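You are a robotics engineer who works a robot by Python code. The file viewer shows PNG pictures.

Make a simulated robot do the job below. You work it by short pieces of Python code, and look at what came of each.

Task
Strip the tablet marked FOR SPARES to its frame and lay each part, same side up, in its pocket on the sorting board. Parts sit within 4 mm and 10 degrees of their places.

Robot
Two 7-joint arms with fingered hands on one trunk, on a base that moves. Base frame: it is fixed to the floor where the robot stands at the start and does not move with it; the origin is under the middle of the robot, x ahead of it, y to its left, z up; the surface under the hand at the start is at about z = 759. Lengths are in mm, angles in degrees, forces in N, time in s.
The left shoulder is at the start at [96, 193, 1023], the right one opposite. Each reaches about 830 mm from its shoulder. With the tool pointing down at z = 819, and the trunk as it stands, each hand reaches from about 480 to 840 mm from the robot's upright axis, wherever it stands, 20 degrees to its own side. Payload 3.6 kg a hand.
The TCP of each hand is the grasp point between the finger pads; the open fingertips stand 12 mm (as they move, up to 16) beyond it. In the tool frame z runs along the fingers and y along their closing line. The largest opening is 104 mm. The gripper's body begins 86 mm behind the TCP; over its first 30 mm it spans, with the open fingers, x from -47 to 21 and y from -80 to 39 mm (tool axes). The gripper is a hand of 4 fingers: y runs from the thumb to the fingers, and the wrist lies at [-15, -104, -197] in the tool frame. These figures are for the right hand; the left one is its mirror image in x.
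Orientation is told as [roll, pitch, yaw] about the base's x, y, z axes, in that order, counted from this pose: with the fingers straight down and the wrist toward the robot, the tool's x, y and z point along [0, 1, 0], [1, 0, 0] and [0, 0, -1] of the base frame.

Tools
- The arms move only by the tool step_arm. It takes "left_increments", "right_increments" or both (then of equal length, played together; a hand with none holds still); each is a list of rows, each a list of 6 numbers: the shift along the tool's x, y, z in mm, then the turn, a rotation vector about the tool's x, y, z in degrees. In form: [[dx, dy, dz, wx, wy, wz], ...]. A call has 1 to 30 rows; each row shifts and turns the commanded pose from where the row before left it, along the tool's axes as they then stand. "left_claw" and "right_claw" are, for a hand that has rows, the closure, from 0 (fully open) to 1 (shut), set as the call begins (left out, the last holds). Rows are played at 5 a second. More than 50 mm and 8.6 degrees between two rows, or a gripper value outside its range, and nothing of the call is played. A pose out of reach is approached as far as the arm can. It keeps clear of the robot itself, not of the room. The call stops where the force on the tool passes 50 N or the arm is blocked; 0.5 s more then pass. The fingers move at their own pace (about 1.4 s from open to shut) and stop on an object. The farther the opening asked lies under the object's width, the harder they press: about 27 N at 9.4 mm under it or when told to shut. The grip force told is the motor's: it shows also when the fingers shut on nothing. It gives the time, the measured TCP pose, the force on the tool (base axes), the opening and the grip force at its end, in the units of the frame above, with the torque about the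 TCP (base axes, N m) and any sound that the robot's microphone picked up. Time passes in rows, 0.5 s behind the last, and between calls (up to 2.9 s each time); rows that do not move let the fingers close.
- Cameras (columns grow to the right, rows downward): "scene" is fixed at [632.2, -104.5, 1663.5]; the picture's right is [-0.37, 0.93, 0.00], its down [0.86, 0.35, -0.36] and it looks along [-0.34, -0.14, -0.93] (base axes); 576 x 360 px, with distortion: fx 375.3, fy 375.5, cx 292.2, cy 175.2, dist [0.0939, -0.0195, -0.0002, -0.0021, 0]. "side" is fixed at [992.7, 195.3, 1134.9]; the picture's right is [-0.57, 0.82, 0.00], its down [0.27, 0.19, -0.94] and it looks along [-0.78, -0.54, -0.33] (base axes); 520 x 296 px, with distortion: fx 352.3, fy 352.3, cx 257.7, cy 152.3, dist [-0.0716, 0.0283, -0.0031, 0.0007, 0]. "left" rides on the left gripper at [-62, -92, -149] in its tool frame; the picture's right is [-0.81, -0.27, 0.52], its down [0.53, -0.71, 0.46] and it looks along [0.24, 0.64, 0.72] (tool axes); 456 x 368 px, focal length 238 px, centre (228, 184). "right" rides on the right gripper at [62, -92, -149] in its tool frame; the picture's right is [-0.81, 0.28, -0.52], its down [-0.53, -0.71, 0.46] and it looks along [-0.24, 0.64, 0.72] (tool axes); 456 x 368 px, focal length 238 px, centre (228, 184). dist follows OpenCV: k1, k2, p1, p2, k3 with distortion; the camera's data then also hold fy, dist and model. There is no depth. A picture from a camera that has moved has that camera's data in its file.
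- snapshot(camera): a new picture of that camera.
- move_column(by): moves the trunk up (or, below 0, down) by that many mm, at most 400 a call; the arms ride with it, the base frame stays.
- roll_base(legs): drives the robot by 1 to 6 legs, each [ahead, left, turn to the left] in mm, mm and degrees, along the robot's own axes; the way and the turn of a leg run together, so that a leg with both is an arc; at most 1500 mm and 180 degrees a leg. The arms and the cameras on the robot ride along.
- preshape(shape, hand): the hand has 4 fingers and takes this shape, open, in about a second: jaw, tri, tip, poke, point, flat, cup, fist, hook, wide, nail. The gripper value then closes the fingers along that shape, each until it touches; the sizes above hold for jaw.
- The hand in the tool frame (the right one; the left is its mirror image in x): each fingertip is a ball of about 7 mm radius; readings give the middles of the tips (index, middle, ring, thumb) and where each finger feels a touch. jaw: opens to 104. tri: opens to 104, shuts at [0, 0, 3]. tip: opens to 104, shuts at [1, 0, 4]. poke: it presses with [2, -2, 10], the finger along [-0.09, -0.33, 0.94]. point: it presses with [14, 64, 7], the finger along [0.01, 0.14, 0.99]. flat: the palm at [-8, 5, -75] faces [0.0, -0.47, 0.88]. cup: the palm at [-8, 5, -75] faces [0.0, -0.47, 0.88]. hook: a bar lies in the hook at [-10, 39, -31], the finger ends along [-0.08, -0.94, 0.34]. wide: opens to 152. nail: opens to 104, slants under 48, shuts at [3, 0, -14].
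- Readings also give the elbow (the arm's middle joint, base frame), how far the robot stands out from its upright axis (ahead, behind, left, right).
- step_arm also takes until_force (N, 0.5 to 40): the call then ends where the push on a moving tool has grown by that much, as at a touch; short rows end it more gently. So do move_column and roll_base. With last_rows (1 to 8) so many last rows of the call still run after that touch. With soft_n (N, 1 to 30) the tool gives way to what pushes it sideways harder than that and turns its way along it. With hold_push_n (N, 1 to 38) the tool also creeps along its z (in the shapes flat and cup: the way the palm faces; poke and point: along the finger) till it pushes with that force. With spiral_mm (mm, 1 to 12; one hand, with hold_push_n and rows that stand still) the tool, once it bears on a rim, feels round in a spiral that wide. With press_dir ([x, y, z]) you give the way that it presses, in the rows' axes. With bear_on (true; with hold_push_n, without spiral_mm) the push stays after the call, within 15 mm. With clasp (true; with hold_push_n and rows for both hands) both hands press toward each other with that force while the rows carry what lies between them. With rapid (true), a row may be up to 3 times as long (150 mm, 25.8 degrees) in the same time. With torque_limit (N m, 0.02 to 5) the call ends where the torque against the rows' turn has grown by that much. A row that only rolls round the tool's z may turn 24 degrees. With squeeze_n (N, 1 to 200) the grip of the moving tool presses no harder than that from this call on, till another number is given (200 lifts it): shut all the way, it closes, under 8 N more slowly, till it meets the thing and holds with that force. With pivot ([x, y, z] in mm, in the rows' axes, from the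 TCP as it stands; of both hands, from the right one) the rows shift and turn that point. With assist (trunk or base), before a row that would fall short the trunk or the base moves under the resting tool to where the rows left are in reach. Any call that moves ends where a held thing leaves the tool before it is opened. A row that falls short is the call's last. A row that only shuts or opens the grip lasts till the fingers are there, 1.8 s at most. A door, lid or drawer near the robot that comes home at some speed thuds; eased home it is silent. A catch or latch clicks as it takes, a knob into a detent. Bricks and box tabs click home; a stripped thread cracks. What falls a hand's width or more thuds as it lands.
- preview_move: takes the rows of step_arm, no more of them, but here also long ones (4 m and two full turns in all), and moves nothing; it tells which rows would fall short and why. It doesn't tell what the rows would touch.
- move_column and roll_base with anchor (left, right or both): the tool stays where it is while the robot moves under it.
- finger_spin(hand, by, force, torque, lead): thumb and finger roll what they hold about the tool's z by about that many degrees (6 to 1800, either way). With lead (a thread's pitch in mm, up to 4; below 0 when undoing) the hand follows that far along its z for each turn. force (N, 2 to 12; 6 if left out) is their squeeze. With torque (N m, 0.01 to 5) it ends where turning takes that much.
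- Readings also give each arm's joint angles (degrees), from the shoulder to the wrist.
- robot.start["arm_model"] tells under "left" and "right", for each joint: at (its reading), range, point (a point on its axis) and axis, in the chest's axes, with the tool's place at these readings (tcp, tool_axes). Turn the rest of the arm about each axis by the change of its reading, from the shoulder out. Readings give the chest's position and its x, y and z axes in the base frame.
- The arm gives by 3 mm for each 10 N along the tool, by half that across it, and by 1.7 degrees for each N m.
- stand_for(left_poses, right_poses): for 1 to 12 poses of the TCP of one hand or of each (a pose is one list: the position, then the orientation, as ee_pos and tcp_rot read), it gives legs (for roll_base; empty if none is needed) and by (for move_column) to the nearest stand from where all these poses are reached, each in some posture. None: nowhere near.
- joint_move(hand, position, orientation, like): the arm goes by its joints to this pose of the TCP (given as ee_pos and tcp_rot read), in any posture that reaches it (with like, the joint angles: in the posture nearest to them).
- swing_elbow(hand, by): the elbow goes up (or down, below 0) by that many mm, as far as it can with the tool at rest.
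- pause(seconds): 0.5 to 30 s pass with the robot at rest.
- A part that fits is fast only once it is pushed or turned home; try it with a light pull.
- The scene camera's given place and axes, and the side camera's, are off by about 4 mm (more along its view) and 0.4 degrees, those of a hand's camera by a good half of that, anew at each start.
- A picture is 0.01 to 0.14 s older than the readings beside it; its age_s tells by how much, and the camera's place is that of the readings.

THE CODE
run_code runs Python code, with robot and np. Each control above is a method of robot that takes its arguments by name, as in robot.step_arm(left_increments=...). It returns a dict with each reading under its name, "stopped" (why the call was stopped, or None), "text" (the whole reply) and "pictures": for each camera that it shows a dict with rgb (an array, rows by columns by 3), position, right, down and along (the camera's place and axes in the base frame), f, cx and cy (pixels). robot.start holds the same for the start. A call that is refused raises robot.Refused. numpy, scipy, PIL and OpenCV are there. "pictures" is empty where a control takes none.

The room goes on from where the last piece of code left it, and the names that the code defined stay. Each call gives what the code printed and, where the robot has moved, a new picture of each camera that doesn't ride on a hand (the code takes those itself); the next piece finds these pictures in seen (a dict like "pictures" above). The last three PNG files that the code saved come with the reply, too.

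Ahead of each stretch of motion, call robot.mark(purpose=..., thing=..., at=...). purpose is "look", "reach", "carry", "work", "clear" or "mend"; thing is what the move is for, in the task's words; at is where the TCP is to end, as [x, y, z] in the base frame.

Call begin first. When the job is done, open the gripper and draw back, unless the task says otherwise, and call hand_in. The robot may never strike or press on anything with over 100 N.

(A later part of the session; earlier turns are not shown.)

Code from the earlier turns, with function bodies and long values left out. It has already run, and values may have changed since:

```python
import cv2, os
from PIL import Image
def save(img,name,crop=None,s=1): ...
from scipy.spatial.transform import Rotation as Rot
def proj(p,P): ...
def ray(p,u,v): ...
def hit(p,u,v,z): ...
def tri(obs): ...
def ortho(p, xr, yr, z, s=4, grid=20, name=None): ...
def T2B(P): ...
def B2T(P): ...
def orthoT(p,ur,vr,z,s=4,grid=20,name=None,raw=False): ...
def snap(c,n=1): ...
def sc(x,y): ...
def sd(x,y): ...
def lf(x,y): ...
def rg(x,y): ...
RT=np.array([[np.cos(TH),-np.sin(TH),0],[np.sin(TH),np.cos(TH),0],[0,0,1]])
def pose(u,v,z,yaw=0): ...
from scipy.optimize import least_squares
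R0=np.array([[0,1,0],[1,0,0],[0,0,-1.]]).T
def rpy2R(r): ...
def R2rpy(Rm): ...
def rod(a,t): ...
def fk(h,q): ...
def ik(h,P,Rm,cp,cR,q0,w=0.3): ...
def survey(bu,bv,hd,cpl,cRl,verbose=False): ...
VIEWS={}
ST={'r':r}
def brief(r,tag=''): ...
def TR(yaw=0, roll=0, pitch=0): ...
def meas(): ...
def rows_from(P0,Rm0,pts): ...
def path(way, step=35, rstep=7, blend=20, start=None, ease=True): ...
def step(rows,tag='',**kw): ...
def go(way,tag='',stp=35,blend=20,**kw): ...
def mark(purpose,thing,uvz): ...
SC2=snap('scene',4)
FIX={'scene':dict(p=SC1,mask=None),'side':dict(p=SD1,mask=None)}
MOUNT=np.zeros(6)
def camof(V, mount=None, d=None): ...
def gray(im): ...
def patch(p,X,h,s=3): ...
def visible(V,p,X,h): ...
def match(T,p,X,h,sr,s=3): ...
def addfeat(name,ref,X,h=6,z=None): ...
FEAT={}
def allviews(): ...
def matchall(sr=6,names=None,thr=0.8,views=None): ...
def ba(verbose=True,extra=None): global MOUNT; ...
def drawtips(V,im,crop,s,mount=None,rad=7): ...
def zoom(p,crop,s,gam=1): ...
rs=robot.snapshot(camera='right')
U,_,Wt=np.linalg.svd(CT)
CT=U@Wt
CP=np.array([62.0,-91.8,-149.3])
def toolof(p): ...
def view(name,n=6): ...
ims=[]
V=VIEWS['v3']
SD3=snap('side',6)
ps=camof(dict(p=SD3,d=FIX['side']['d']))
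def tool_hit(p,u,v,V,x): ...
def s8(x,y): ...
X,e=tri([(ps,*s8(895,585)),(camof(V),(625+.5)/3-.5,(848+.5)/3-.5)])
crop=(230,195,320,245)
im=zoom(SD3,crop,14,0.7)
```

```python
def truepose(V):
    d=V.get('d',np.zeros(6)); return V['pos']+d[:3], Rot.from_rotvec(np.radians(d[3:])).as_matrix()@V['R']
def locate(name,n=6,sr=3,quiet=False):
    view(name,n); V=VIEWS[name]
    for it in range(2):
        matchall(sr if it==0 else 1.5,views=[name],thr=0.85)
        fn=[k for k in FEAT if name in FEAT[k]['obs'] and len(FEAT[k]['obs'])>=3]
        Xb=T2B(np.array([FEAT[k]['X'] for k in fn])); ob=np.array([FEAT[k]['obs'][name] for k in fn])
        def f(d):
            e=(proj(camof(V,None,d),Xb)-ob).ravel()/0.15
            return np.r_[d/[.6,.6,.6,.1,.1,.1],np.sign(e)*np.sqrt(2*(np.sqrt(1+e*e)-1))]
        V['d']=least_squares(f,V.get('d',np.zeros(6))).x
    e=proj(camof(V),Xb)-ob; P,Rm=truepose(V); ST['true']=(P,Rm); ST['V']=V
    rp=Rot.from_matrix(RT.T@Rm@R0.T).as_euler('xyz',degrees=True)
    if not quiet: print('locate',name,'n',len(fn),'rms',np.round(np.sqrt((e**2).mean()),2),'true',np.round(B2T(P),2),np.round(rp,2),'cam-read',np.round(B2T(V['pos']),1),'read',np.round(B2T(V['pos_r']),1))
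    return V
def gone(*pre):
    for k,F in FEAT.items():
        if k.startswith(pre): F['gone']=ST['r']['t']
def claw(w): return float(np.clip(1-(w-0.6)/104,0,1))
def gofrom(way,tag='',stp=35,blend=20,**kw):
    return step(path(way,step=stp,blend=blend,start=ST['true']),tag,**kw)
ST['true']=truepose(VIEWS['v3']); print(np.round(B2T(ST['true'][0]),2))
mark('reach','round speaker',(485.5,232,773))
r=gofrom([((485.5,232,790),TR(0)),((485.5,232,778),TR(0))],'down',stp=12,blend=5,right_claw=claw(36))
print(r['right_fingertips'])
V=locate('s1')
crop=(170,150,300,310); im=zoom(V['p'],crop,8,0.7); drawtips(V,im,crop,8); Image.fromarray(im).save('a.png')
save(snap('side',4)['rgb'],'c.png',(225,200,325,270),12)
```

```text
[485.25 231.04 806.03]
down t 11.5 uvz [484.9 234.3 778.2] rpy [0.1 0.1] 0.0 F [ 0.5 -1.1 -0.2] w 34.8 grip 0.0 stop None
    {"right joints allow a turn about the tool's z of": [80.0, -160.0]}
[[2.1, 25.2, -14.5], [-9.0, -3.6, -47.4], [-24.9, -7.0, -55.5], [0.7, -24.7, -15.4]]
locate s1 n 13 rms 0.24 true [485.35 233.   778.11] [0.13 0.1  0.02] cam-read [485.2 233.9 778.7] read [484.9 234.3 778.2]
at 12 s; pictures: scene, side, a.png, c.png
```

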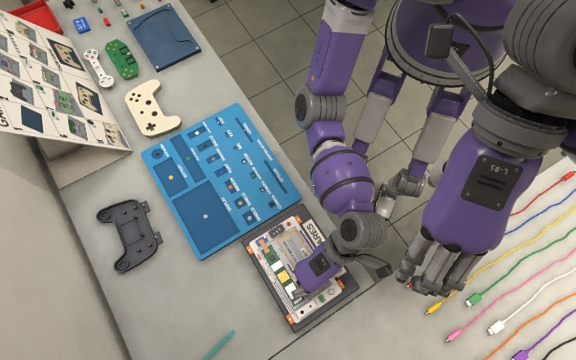

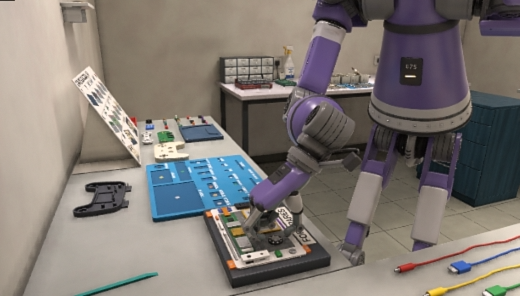

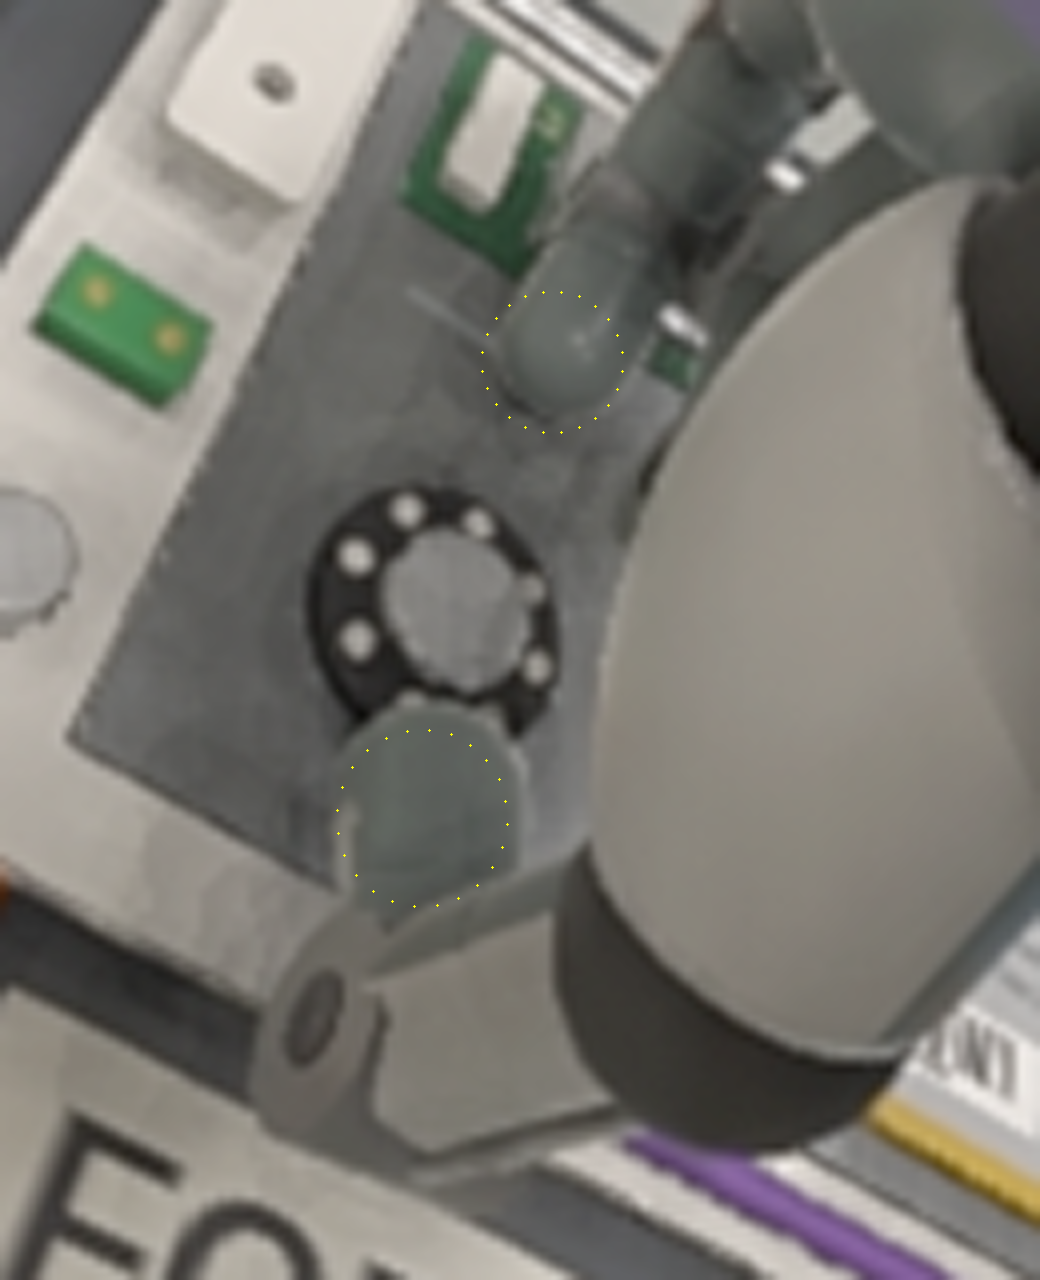

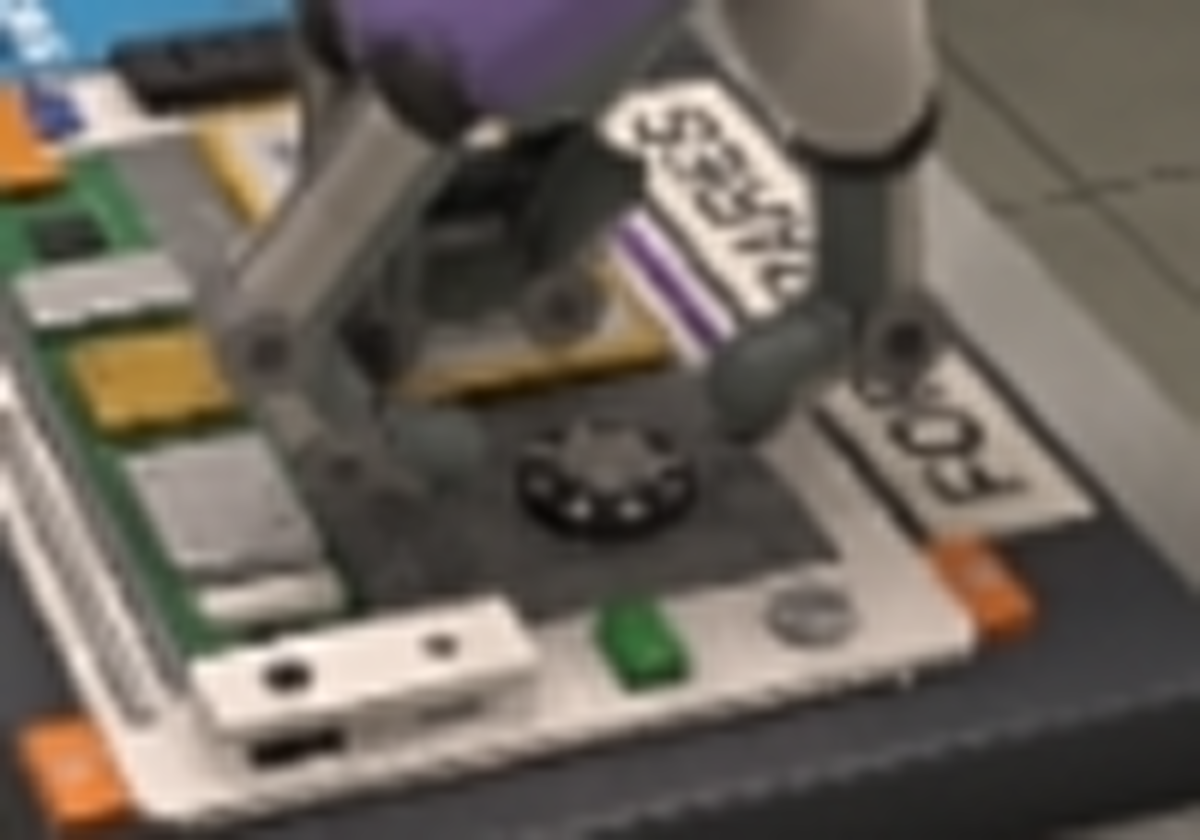

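```python
r=step([[-0.5,-1.0,2,0,0,0]]+[[0,0,1.5,0,0,0]]*7,'touch',until_force=2.5)
print(r['text'][r['text'].find('right_ee_pos'):])
V=locate('s2')
crop=(170,150,300,310); im=zoom(V['p'],crop,8,0.7); drawtips(V,im,crop,8); Image.fromarray(im).save('a.png')
save(snap('side',4)['rgb'],'c.png',(225,200,325,270),12)
```

```text
touch t 13.6 uvz [484.1 232.8 769.7] rpy [0.2 0. ] 0.0 F [-0.8  0.3  1.6] w 34.8 grip 0.1 stop stopped in row 8 (right hand): the force on the tool changed by as much as was asked; the commanded pose now lies on the row's line, as far along as the tool got
    {'right_touch': [[5.0, 21.4, -6.3], None, None, None], "right joints allow a turn about the tool's z of": [80.0, -160.0], 'stopped in row 8 (right hand)': "the force on the tool changed by as much as was asked; the commanded pose now lies on the row's line, as far along as the tool got"}
right_ee_pos: [529.3, -91.6, 769.7]
right_tcp_rot: [0.2, 0.0, -35.5]
right_ft_force: [-0.5, 0.7, 1.6]
right_ft_torque: [-0.02, -0.09, 0.01]
right_width: 34.8
right_finger_force: 0.1
right_shape: nail
right_fingertips: [[2.1, 25.2, -14.5], [-9.0, -3.6, -47.4], [-24.9, -7.0, -55.5], [0.7, -24.7, -15.4]]
right_touch: [[5.0, 21.4, -6.3], -, -, -]
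right_joint angles: [46.3, 6.6, -37.6, 85.9, -15.8, -88.2, 70.2]
right_elbow: [200.0, -211.7, 943.3]
right joints allow a turn about the tool's z of: [80.0, -160.0]
trunk travel left (down, up): [-450.0, 86.0]
robot x, y, heading: [-0.1, 4.7, -0.1]
stands out: [588.0, 260.0, 319.0, 280.0]
chest position: [38.5, -0.5, 1230.0]
chest axes: [[0.9193, 0.0, -0.3935], [-0.0001, 1.0, 0.0], [0.3935, 0.0001, 0.9193]]
stopped in row 8 (right hand): the force on the tool changed by as much as was asked; the commanded pose now lies on the row's line, as far along as the tool got
locate s2 n 10 rms 0.21 true [483.65 232.25 770.92] [0.21 0.08 0.01] cam-read [483.6 232.4 771.2] read [484.1 232.8 769.7]
at 14 s; pictures: scene, side, a.png, c.png
```

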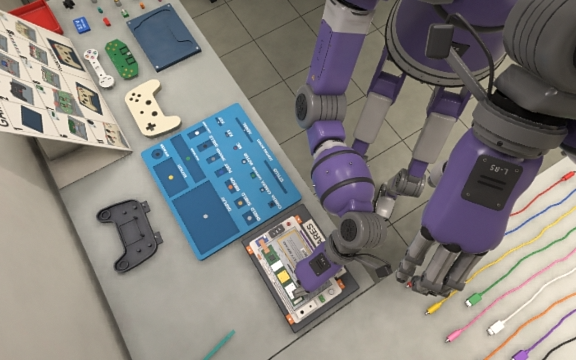

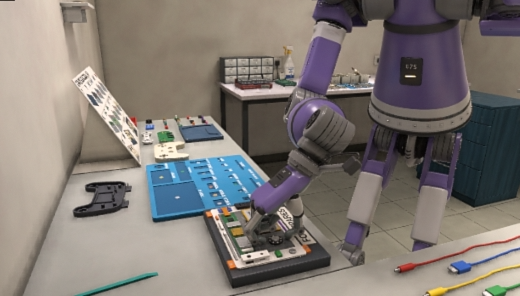

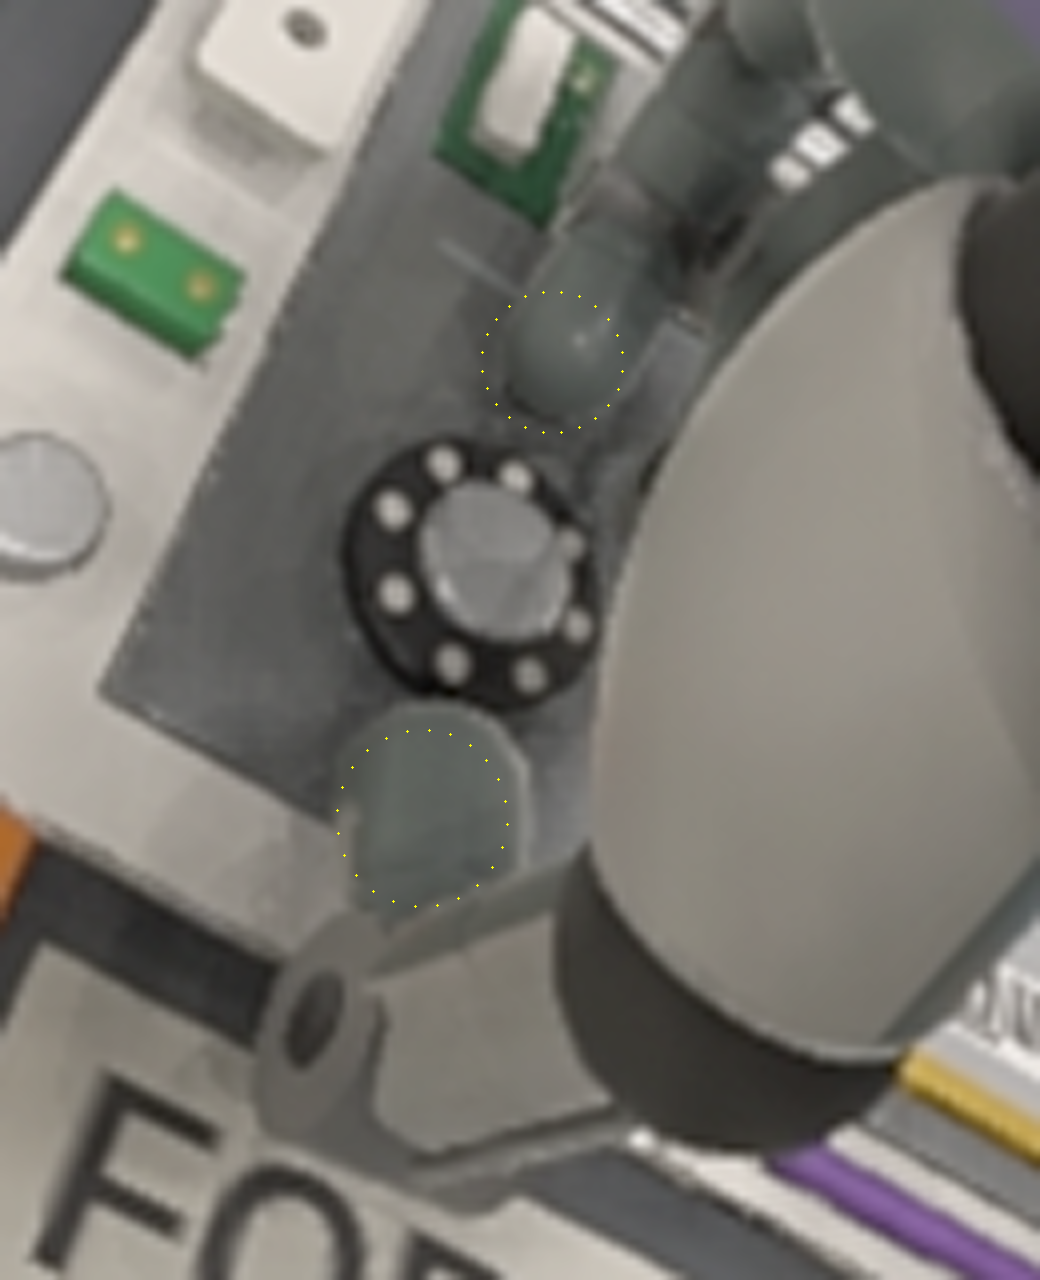

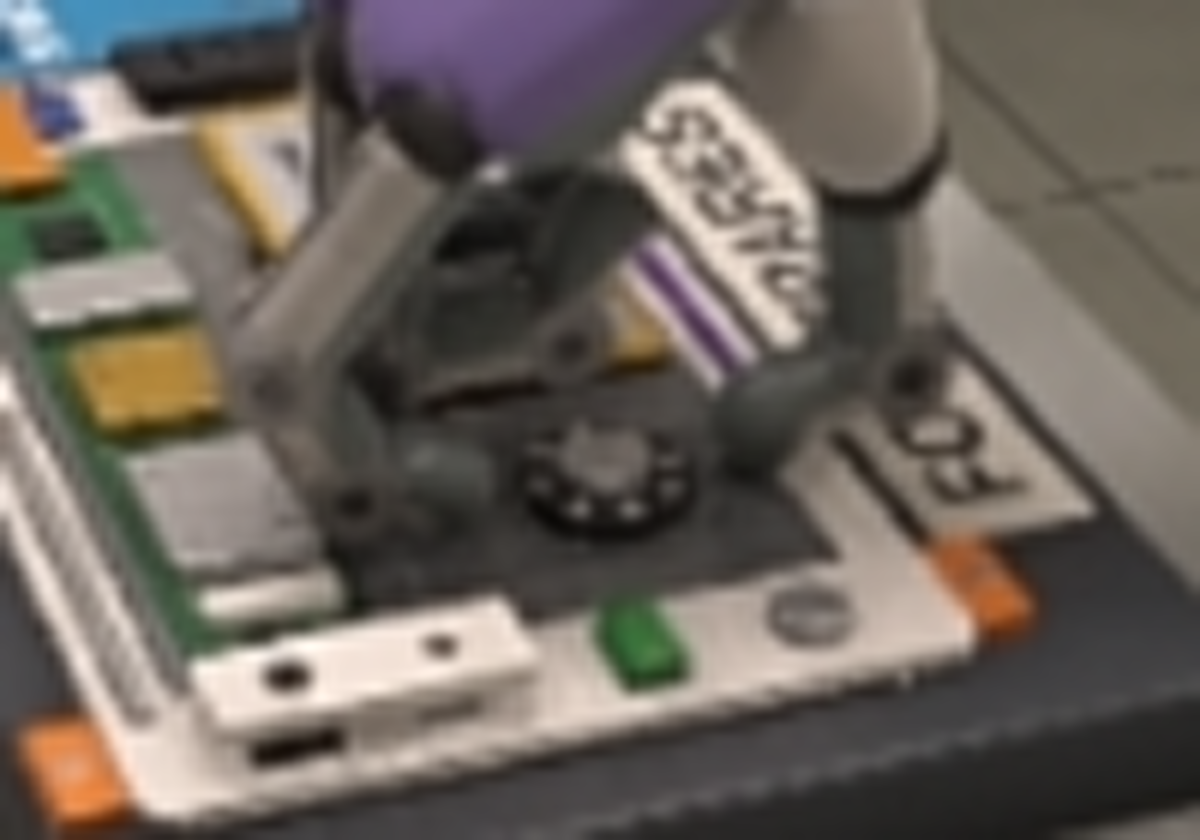

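```python
def touch(r): return r.get('right_touch')
def brief(r,tag=''):
    P=B2T(r['right_ee_pos']); rp=Rot.from_matrix(RT.T@rpy2R(r['right_tcp_rot'])@R0.T).as_euler('xyz',degrees=True)
    t=r['right_fingertips']
    print(tag,'t',r['t'],'uvz',np.round(P,1),'rpy',np.round(rp,1),'F',np.round(B2T(r['right_ft_force']),1),'w',r['right_width'],'grip',r['right_finger_force'],'tips',t[0],t[3],'touch',touch(r),'STOP '+r['stopped'][:110] if r['stopped'] else '')
    ex={k:v for k,v in r.items() if k not in robot.start and k!='right_touch' and not k.startswith(('right joints allow','stopped in'))}
    if ex: print('   ',ex)
mark('work','round speaker',(484,232.3,771))
r=step([[0]*6]*3,'shut',right_claw=1,squeeze_n=5,hold_push_n=3)
V=locate('s3')
crop=(170,150,300,310); im=zoom(V['p'],crop,8,0.7); drawtips(V,im,crop,8); Image.fromarray(im).save('a.png')
save(snap('side',4)['rgb'],'c.png',(225,200,325,270),12)
```

```text
shut t 15.5 uvz [484.2 232.5 769.8] rpy [0.2 0.1 0. ] F [-0.4 -0.7  4.6] w 21.3 grip 4.9 tips [3.1, 17.5, -14.3] [2.2, -19.6, -15.5] touch [[2.0, 13.2, -9.9], None, None, [2.7, -14.0, -8.4]] 
    {'left_mean force': [-0.05, 0.47, -0.05], 'right_mean force': [-0.68, -0.84, 3.6]}
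locate s3 n 11 rms 0.18 true [483.71 231.91 771.11] [0.29 0.11 0.02] cam-read [483.6 232.1 771.4] read [484.2 232.5 769.8]
at 16 s; pictures: scene, side, a.png, c.png
```

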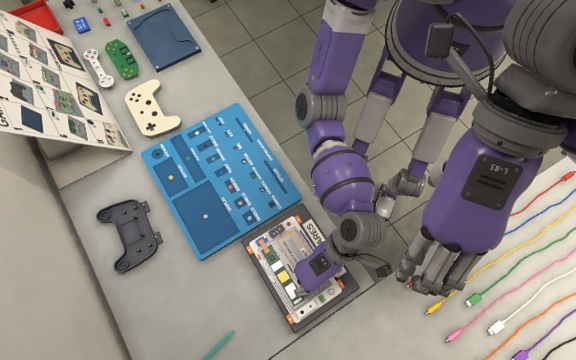

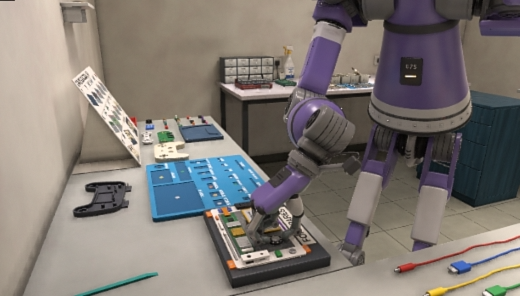

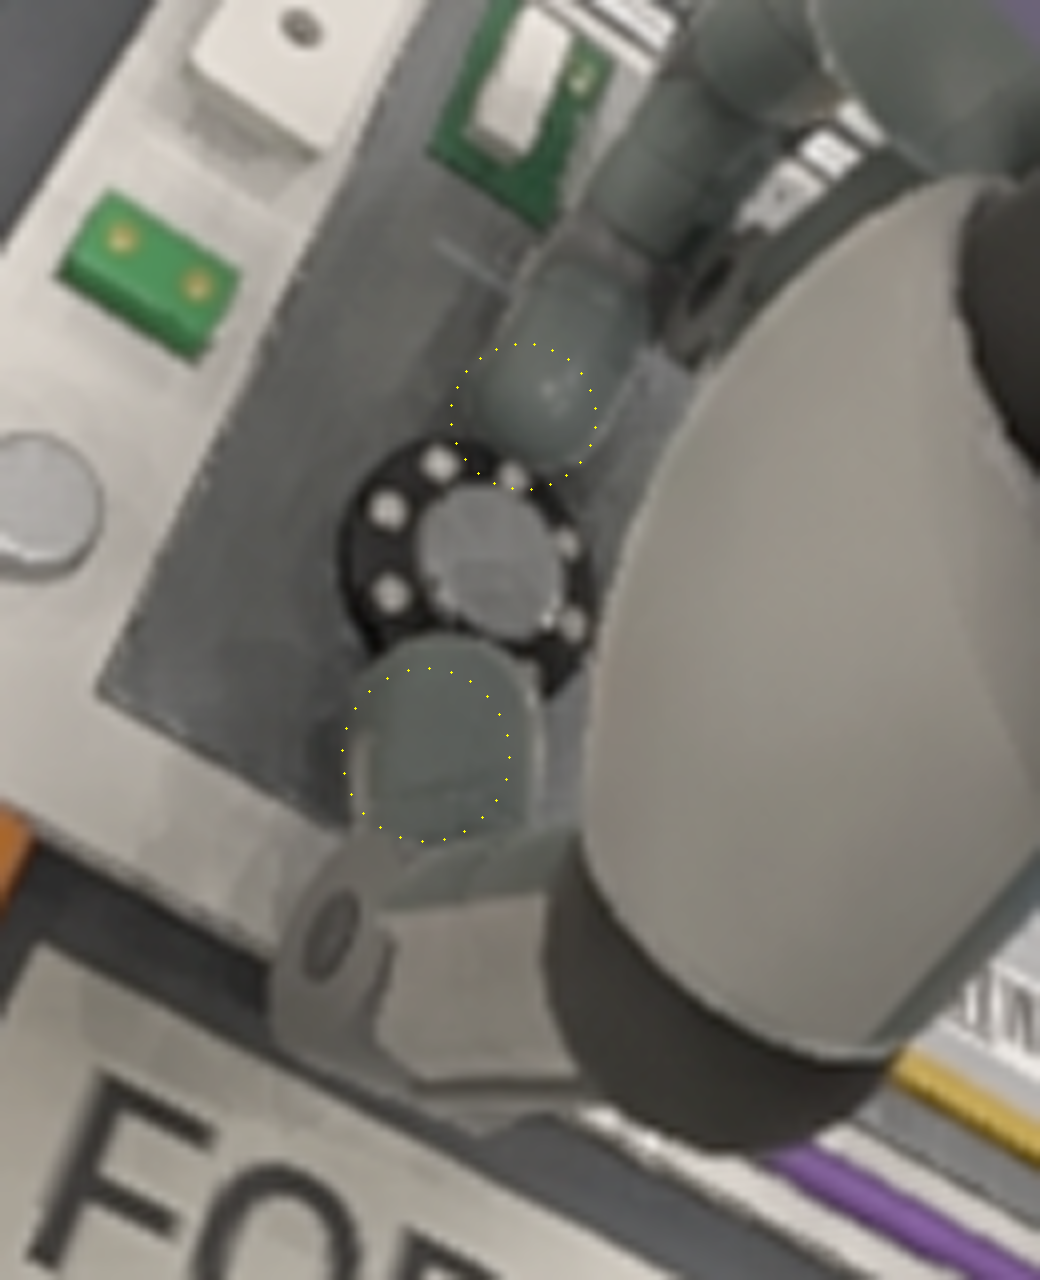

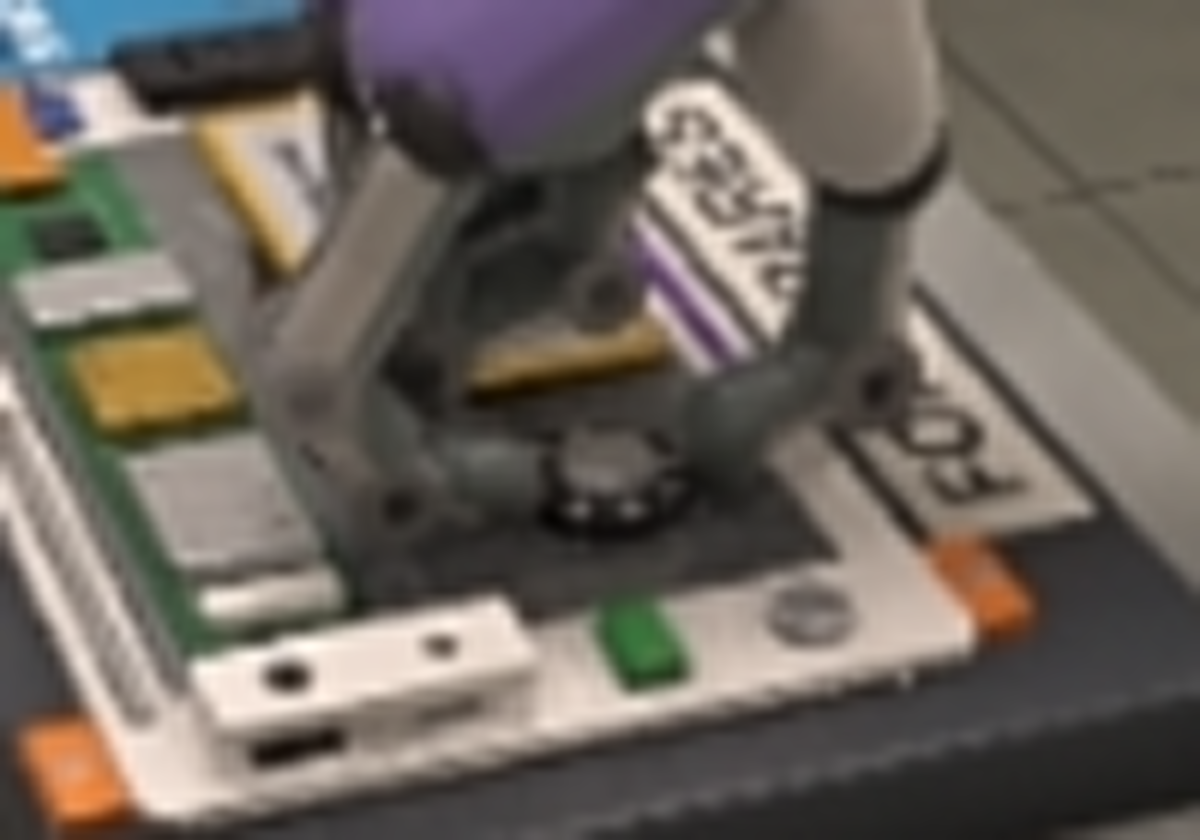

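```python
gone('rs')
mark('carry','round speaker',(484,232,803))
r=step([[0,0,-4,0,0,0]]+[[0,0,-8,0,0,0]]*2+[[0,0,-12,0,0,0]],'lift')
V=locate('s4')
crop=(170,150,300,310); im=zoom(V['p'],crop,8,0.7); drawtips(V,im,crop,8); Image.fromarray(im).save('a.png')
save(snap('side',4)['rgb'],'c.png',(225,200,325,270),12)
```

```text
lift t 16.7 uvz [483.8 234.2 802.6] rpy [0.2 0.1 0. ] F [-0.2  0.3  0.3] w 21.5 grip 3.1 tips [3.5, 16.9, -14.2] [3.5, -19.3, -15.0] touch [[2.0, 11.8, -7.8], None, None, [2.9, -15.1, -8.5]] 
    {'heard': 'pop'}
locate s4 n 18 rms 0.08 true [483.31 232.6  802.77] [ 0.24  0.1  -0.  ] cam-read [483.4 234.3 803. ] read [483.8 234.2 802.6]
at 17 s; pictures: scene, side, a.png, c.png
```

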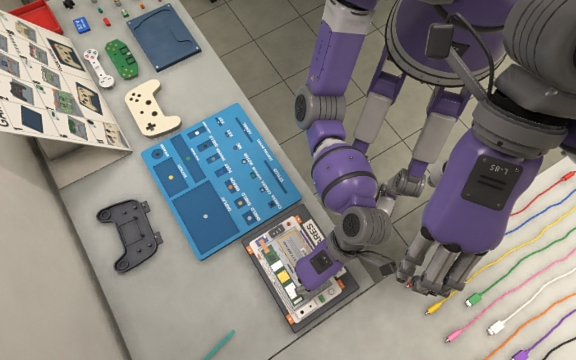

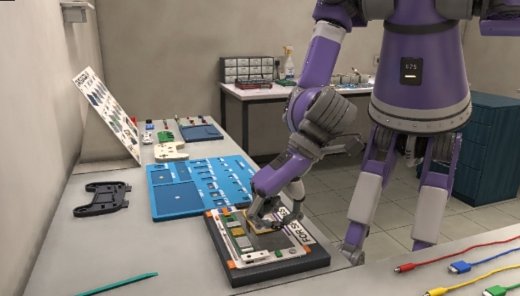

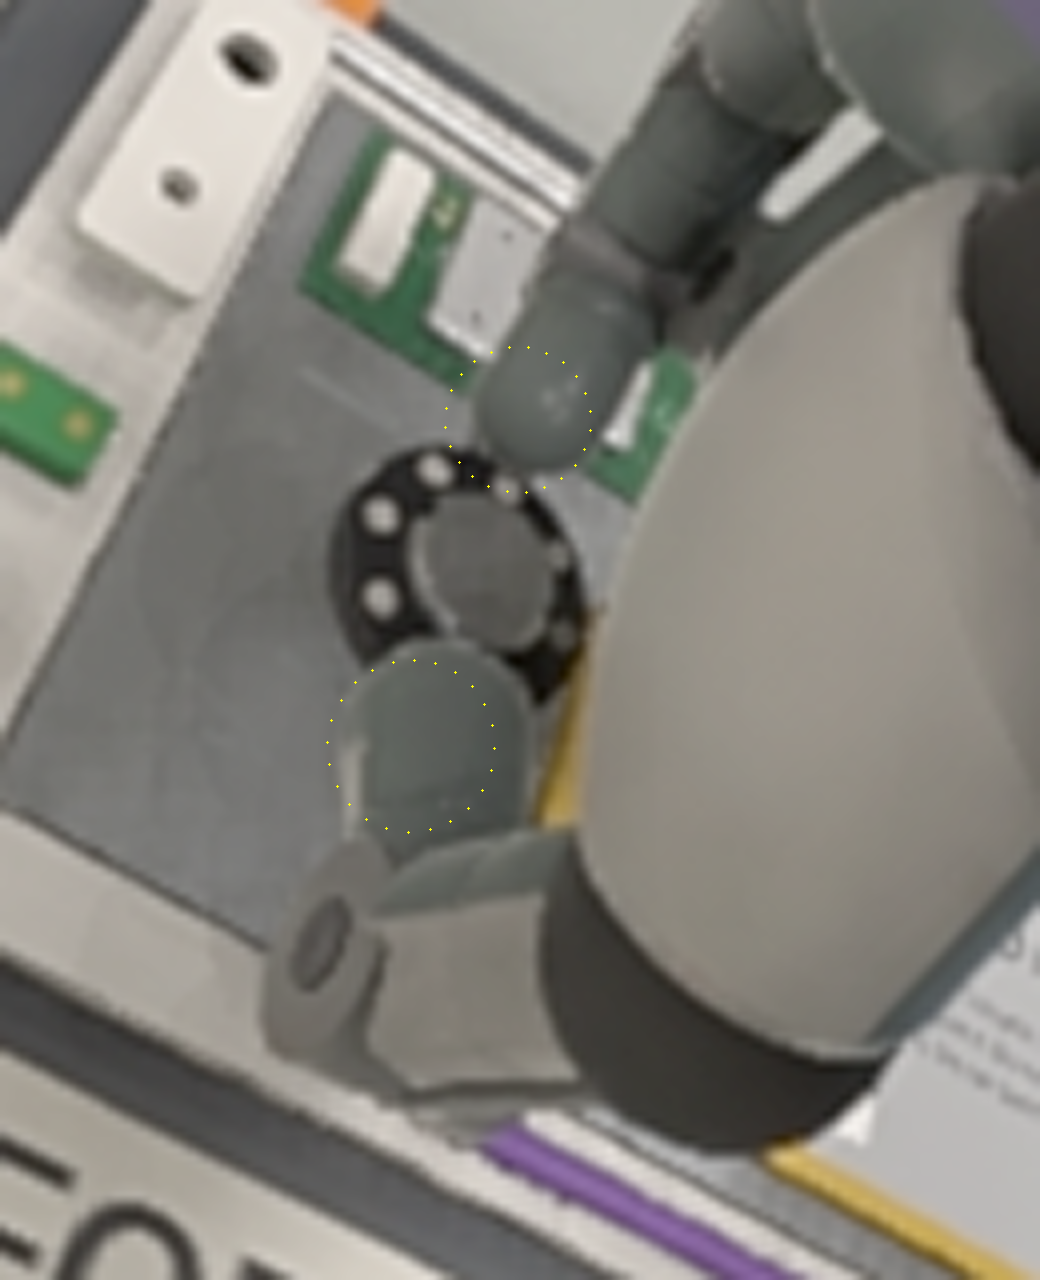

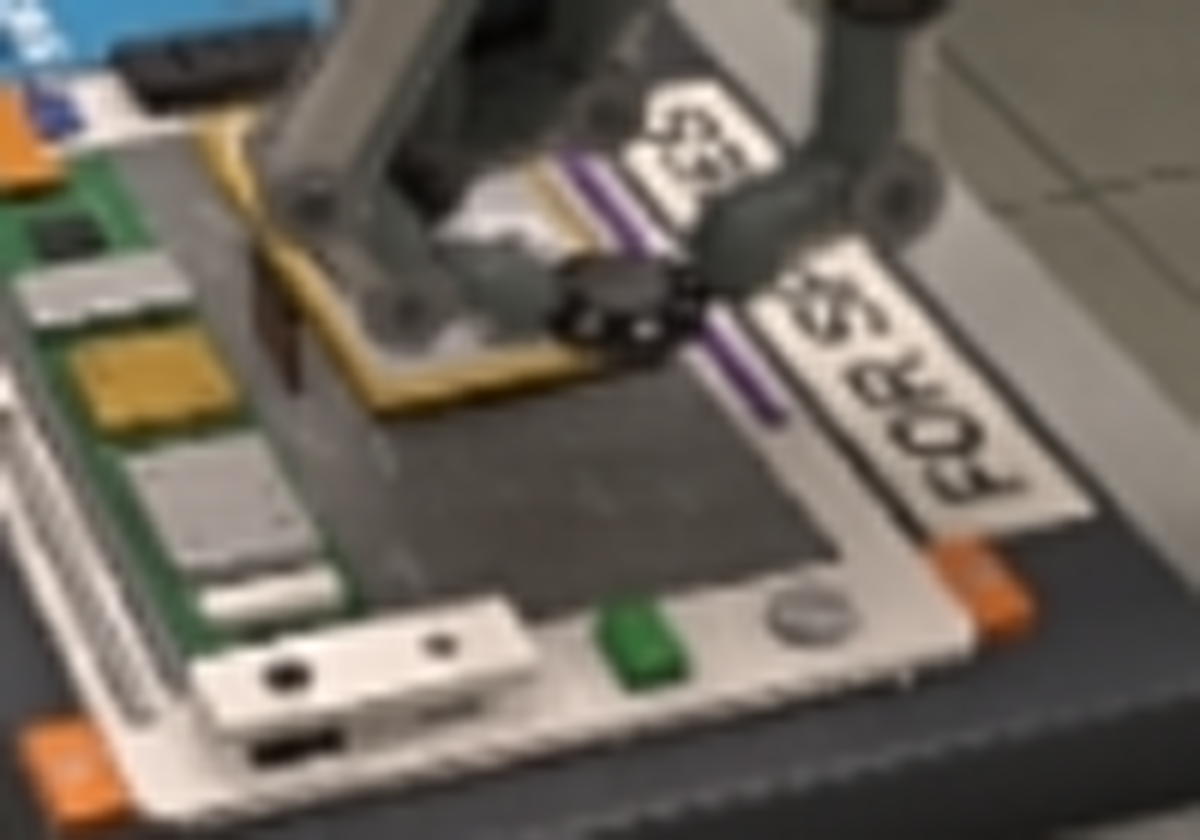

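```python
def pv(way,start=None,**k):
    rows=path(way,start=start or ST['true'],**k); t=robot.preview_move(right_increments=rows)['text']; 
    print(len(rows),t.split('\nright fingertips')[0]); return rows
way=[((490,215,818),TR(0)),((640,-240,812),TR(0)),((647,-256,780),TR(0))]
rows=pv(way,step=42)
mark('carry','round speaker',(647,-256,780))
r=step(rows,'carry')
V=locate('s5')
save(V['p']['rgb'],'a.png',None,3)
orthoT(camof(V),(500,700),(-290,-60),765,6,10,'b.png')
```

```text
15 every row is in reach
carry t 20.2 uvz [ 649.4 -256.2  782.8] rpy [-0.3 -0.3  0.1] F [-0.   0.7  0.1] w 20.1 grip 3.0 tips [3.3, 17.6, -13.6] [2.0, -18.9, -14.3] touch [[2.4, 12.7, -7.0], None, None, [1.5, -14.3, -7.1]] 
Traceback (most recent call last):
  File "code24", line 9, in <module>
    V=locate('s5')
  File "code20", line 9, in locate
    Xb=T2B(np.array([FEAT[k]['X'] for k in fn])); ob=np.array([FEAT[k]['obs'][name] for k in fn])
  File "code3", line 4, in T2B
    def T2B(P): return np.asarray(P,float)@RT.T
                       ~~~~~~~~~~~~~~~~~~~^~~~~
ValueError: matmul: Input operand 1 has a mismatch in its core dimension 0, with gufunc signature (n?,k),(k,m?)->(n?,m?) (size 3 is different from 0)
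at 20 s; pictures: scene, side
```

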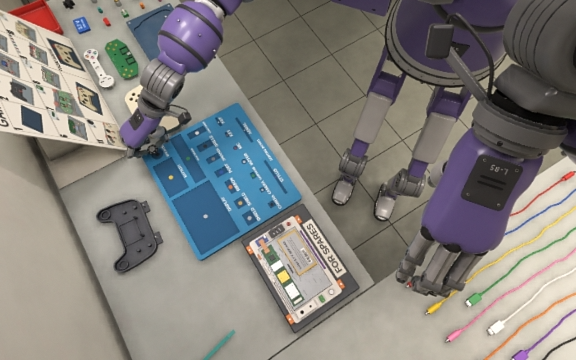

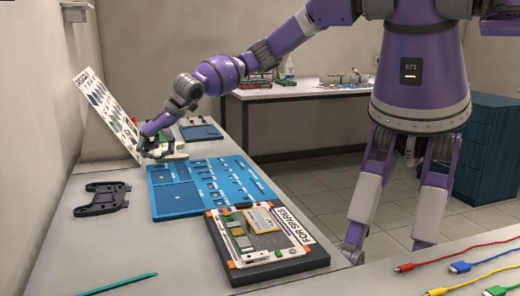

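```python
V=VIEWS['s5']; print(np.round(B2T(V['pos']),1))
save(V['p']['rgb'],'a.png',None,3)
orthoT(camof(V),(520,700),(-300,-70),765,6,10,'b.png')
```

```text
[ 649.2 -256.2  783.6]
at 20 s; pictures: a.png, b.png
```

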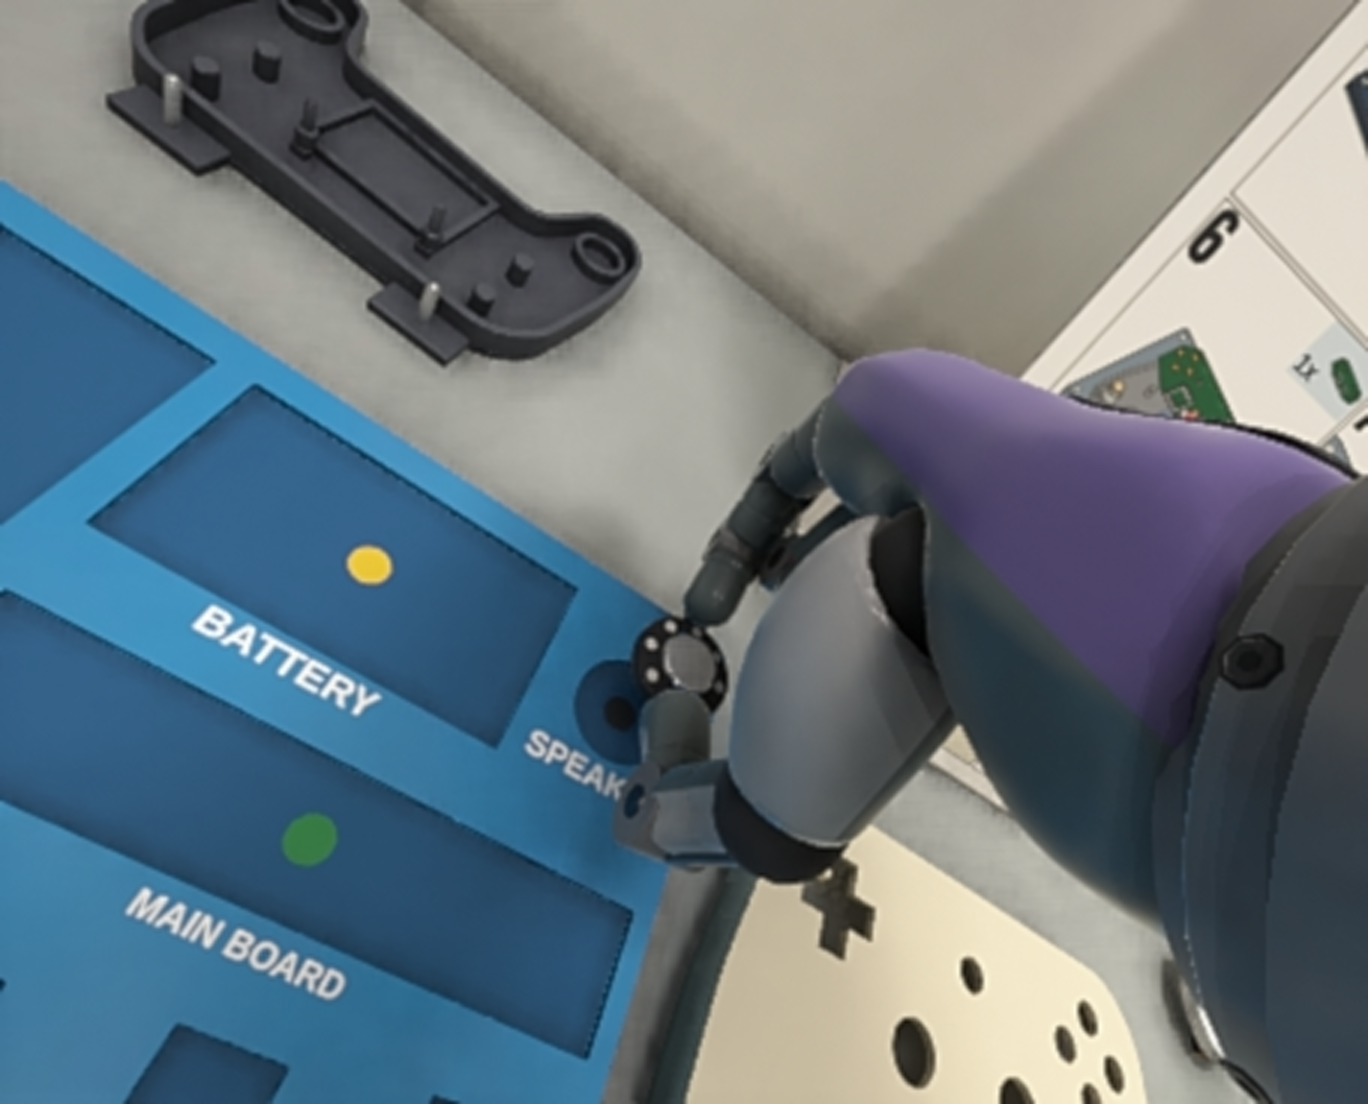

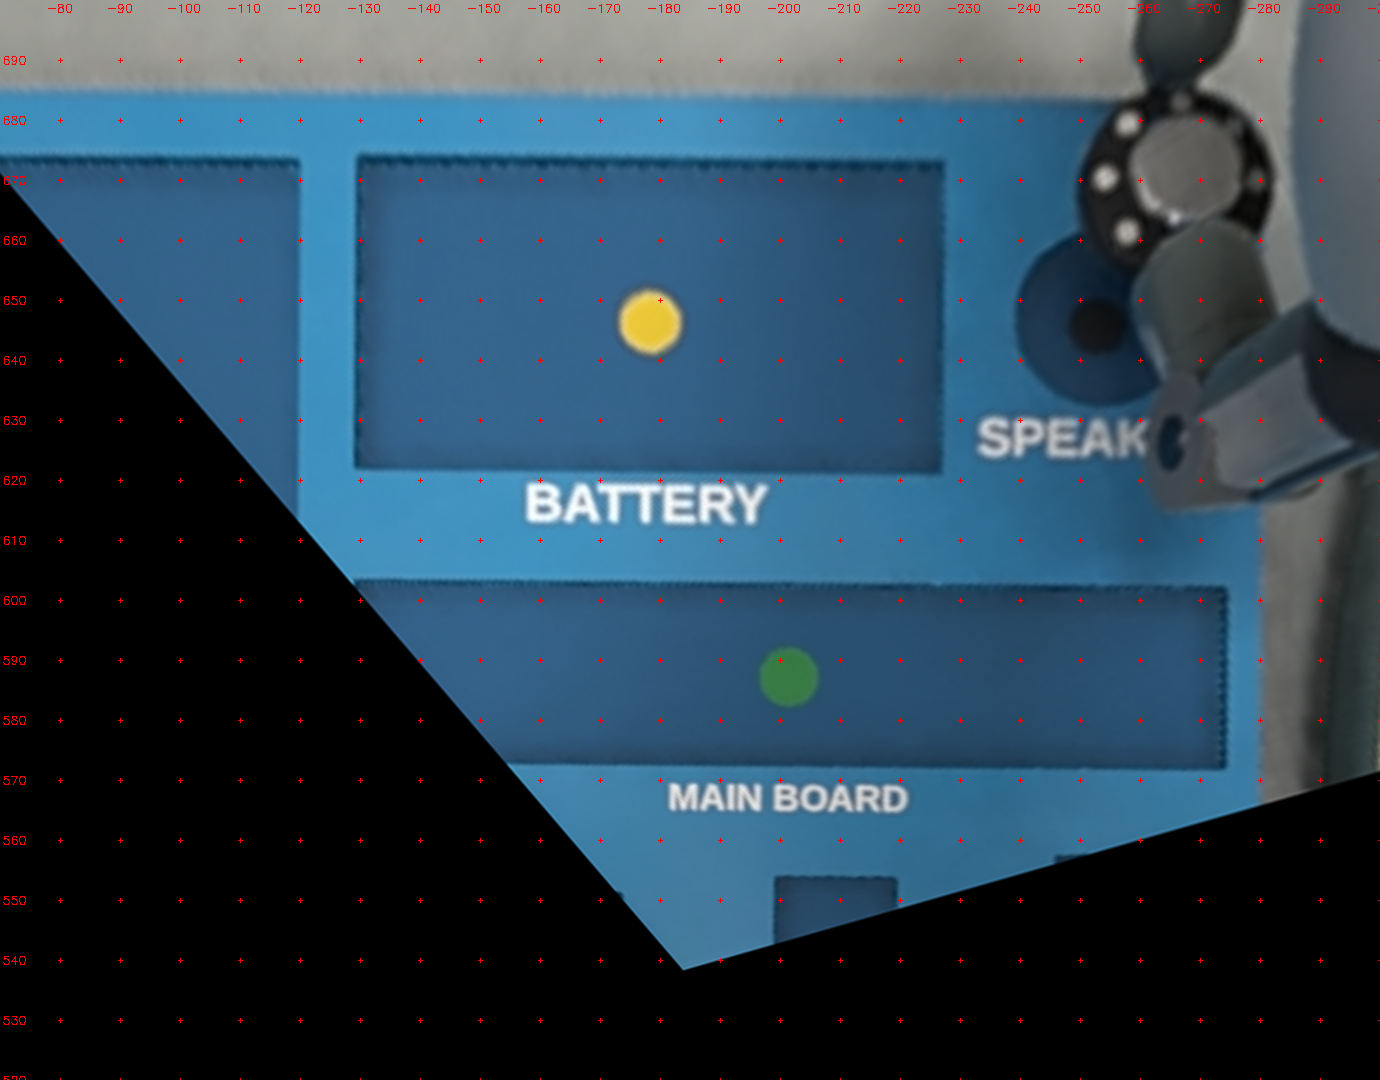

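```python
addfeat('d_bat','s5',(646.5,-178.3,765),7,z=762.3); addfeat('d_mb','s5',(587.3,-201.3,765),7,z=762.3)
for i,(X,h) in enumerate([((616,-160),5),((616,-195),5),((567,-184),5),((567,-218),5),((627,-238),5),((622,-129.5),4),((621.3,-226.8),4),((572,-274),3.5),((553.8,-199.3),4),((603,-135),0)]):
    if h: addfeat('bt5_%d'%i,'s5',(*X,765),h,z=764.9)
FIX['scene3']=dict(p=SC2,mask=None)
FIX['scene']['p']=SC2; del FIX['scene3']
for k in ['s1','s2','s3']: VIEWS[k]['skip']=True
def allviews(): return {**{k:V for k,V in VIEWS.items() if not V.get('skip')},**FIX}
for F in FEAT.values():
    for k in ['s1','s2','s3']: F['obs'].pop(k,None)
new=[k for k in FEAT if k.startswith(('bt','bs','d_'))]
matchall(3,names=new); ba(); 
for n in ['d_bat','d_mb','d_rspk']+[k for k in FEAT if k.startswith('bt5_')]: print(n,np.round(FEAT[n]['X'],1),list(FEAT[n]['obs']))
def toolcam(p):
    # the same picture, with the camera given in the tool frame
    q=dict(p); q['position']=CP+MOUNT[:3]; C=Rot.from_rotvec(np.radians(MOUNT[3:])).as_matrix()@CT; q['right'],q['down'],q['along']=C.T; return q
def toolortho(p,zt,xr=(-30,35),yr=(-30,30),s=14,name=None,gam=0.7,grid=5):
    q=toolcam(p); ys=yr[1]-(np.arange(int((yr[1]-yr[0])*s))+.5)/s; xs=xr[1]-(np.arange(int((xr[1]-xr[0])*s))+.5)/s
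    X,Y=np.meshgrid(xs,ys); uv=proj(q,np.stack([X,Y,np.full_like(X,zt)],-1)).astype(np.float32)
    im=cv2.remap(np.ascontiguousarray(p['rgb']),uv[...,0],uv[...,1],cv2.INTER_CUBIC); im=(255*(im/255.)**gam).astype(np.uint8)
    for y in np.arange(np.ceil(yr[0]/grid)*grid,yr[1],grid):
        r_=int((yr[1]-y)*s); cv2.putText(im,str(int(y)),(2,r_+4),0,0.4,(255,0,0),1)
        for x in np.arange(np.ceil(xr[0]/grid)*grid,xr[1],grid): cv2.drawMarker(im,(int((xr[1]-x)*s),r_),(255,0,0),cv2.MARKER_CROSS,5,1)
    for x in np.arange(np.ceil(xr[0]/grid)*grid,xr[1],grid): cv2.putText(im,str(int(x)),(int((xr[1]-x)*s)-8,12),0,0.4,(255,0,0),1)
    if name: Image.fromarray(im).save(name)
    return im
Image.fromarray(np.hstack([toolortho(VIEWS[k]['p'],-13.4,(-20,25),(-25,25),11) for k in ['s3','s4','s5']])).save('a.png')
orthoT(camof(VIEWS['s5']),(615,680),(-285,-215),764.9,14,5,'b.png')
print(np.round(B2T(truepose(VIEWS['s5'])[0]),2))
```

```text
mount [-1.77 -1.25 -1.43  0.05 -0.15  0.04] sd [0.86 0.85 1.56 0.09 0.06 0.06]
start 65 rms 0.08 [ 0.15 -0.13  0.01 -0.02 -0.04  0.03]
v1 37 rms 0.06 [-0.29 -0.41  0.08 -0.05  0.02  0.04]
v2 50 rms 0.1 [ 0.05  1.46 -0.67  0.08  0.05 -0.01]
v3 21 rms 0.08 [ 0.72 -0.02  0.76 -0.04  0.02 -0.01]
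s4 18 rms 0.06 [-0.6  -0.8  -0.12  0.05 -0.06 -0.06]
s5 11 rms 0.03 [-0.01 -0.06 -0.    0.    0.    0.  ]
scene 76 rms 0.15 [ 1.99  0.16 -4.1  -0.14  0.12 -0.43]
side 38 rms 0.15 [-1.28 -2.68 -2.09 -0.04  0.26  0.11]
left 26 rms 0.09 [-3.24 -1.16  0.1  -0.14  0.    0.27]
d_bat [ 647.9 -177.9  761.9] ['s5', 'scene']
d_mb [ 587.8 -201.4  762.3] ['s5']
d_rspk [ 647.5 -253.7  761.8] ['start', 'scene']
bt5_0 [ 616.  -159.8  764.3] ['s5', 'scene']
bt5_1 [ 616.  -195.   764.4] ['s5', 'scene', 'side']
bt5_2 [ 566.9 -183.9  764.4] ['s5', 'scene', 'side']
bt5_3 [ 566.8 -218.   764.4] ['s5', 'scene', 'side']
bt5_4 [ 627.  -238.1  764.4] ['s5', 'scene']
bt5_5 [ 622.1 -129.2  764.4] ['s5', 'start', 'scene', 'side']
bt5_6 [ 621.3 -226.8  764.4] ['s5', 'scene', 'side']
bt5_7 [ 571.8 -274.1  764.4] ['s5', 'start', 'v1', 'scene']
bt5_8 [ 553.6 -199.2  764.2] ['s5', 'v2', 'scene', 'side']
[ 649.26 -256.25  783.56]
at 20 s; pictures: a.png, b.png
```

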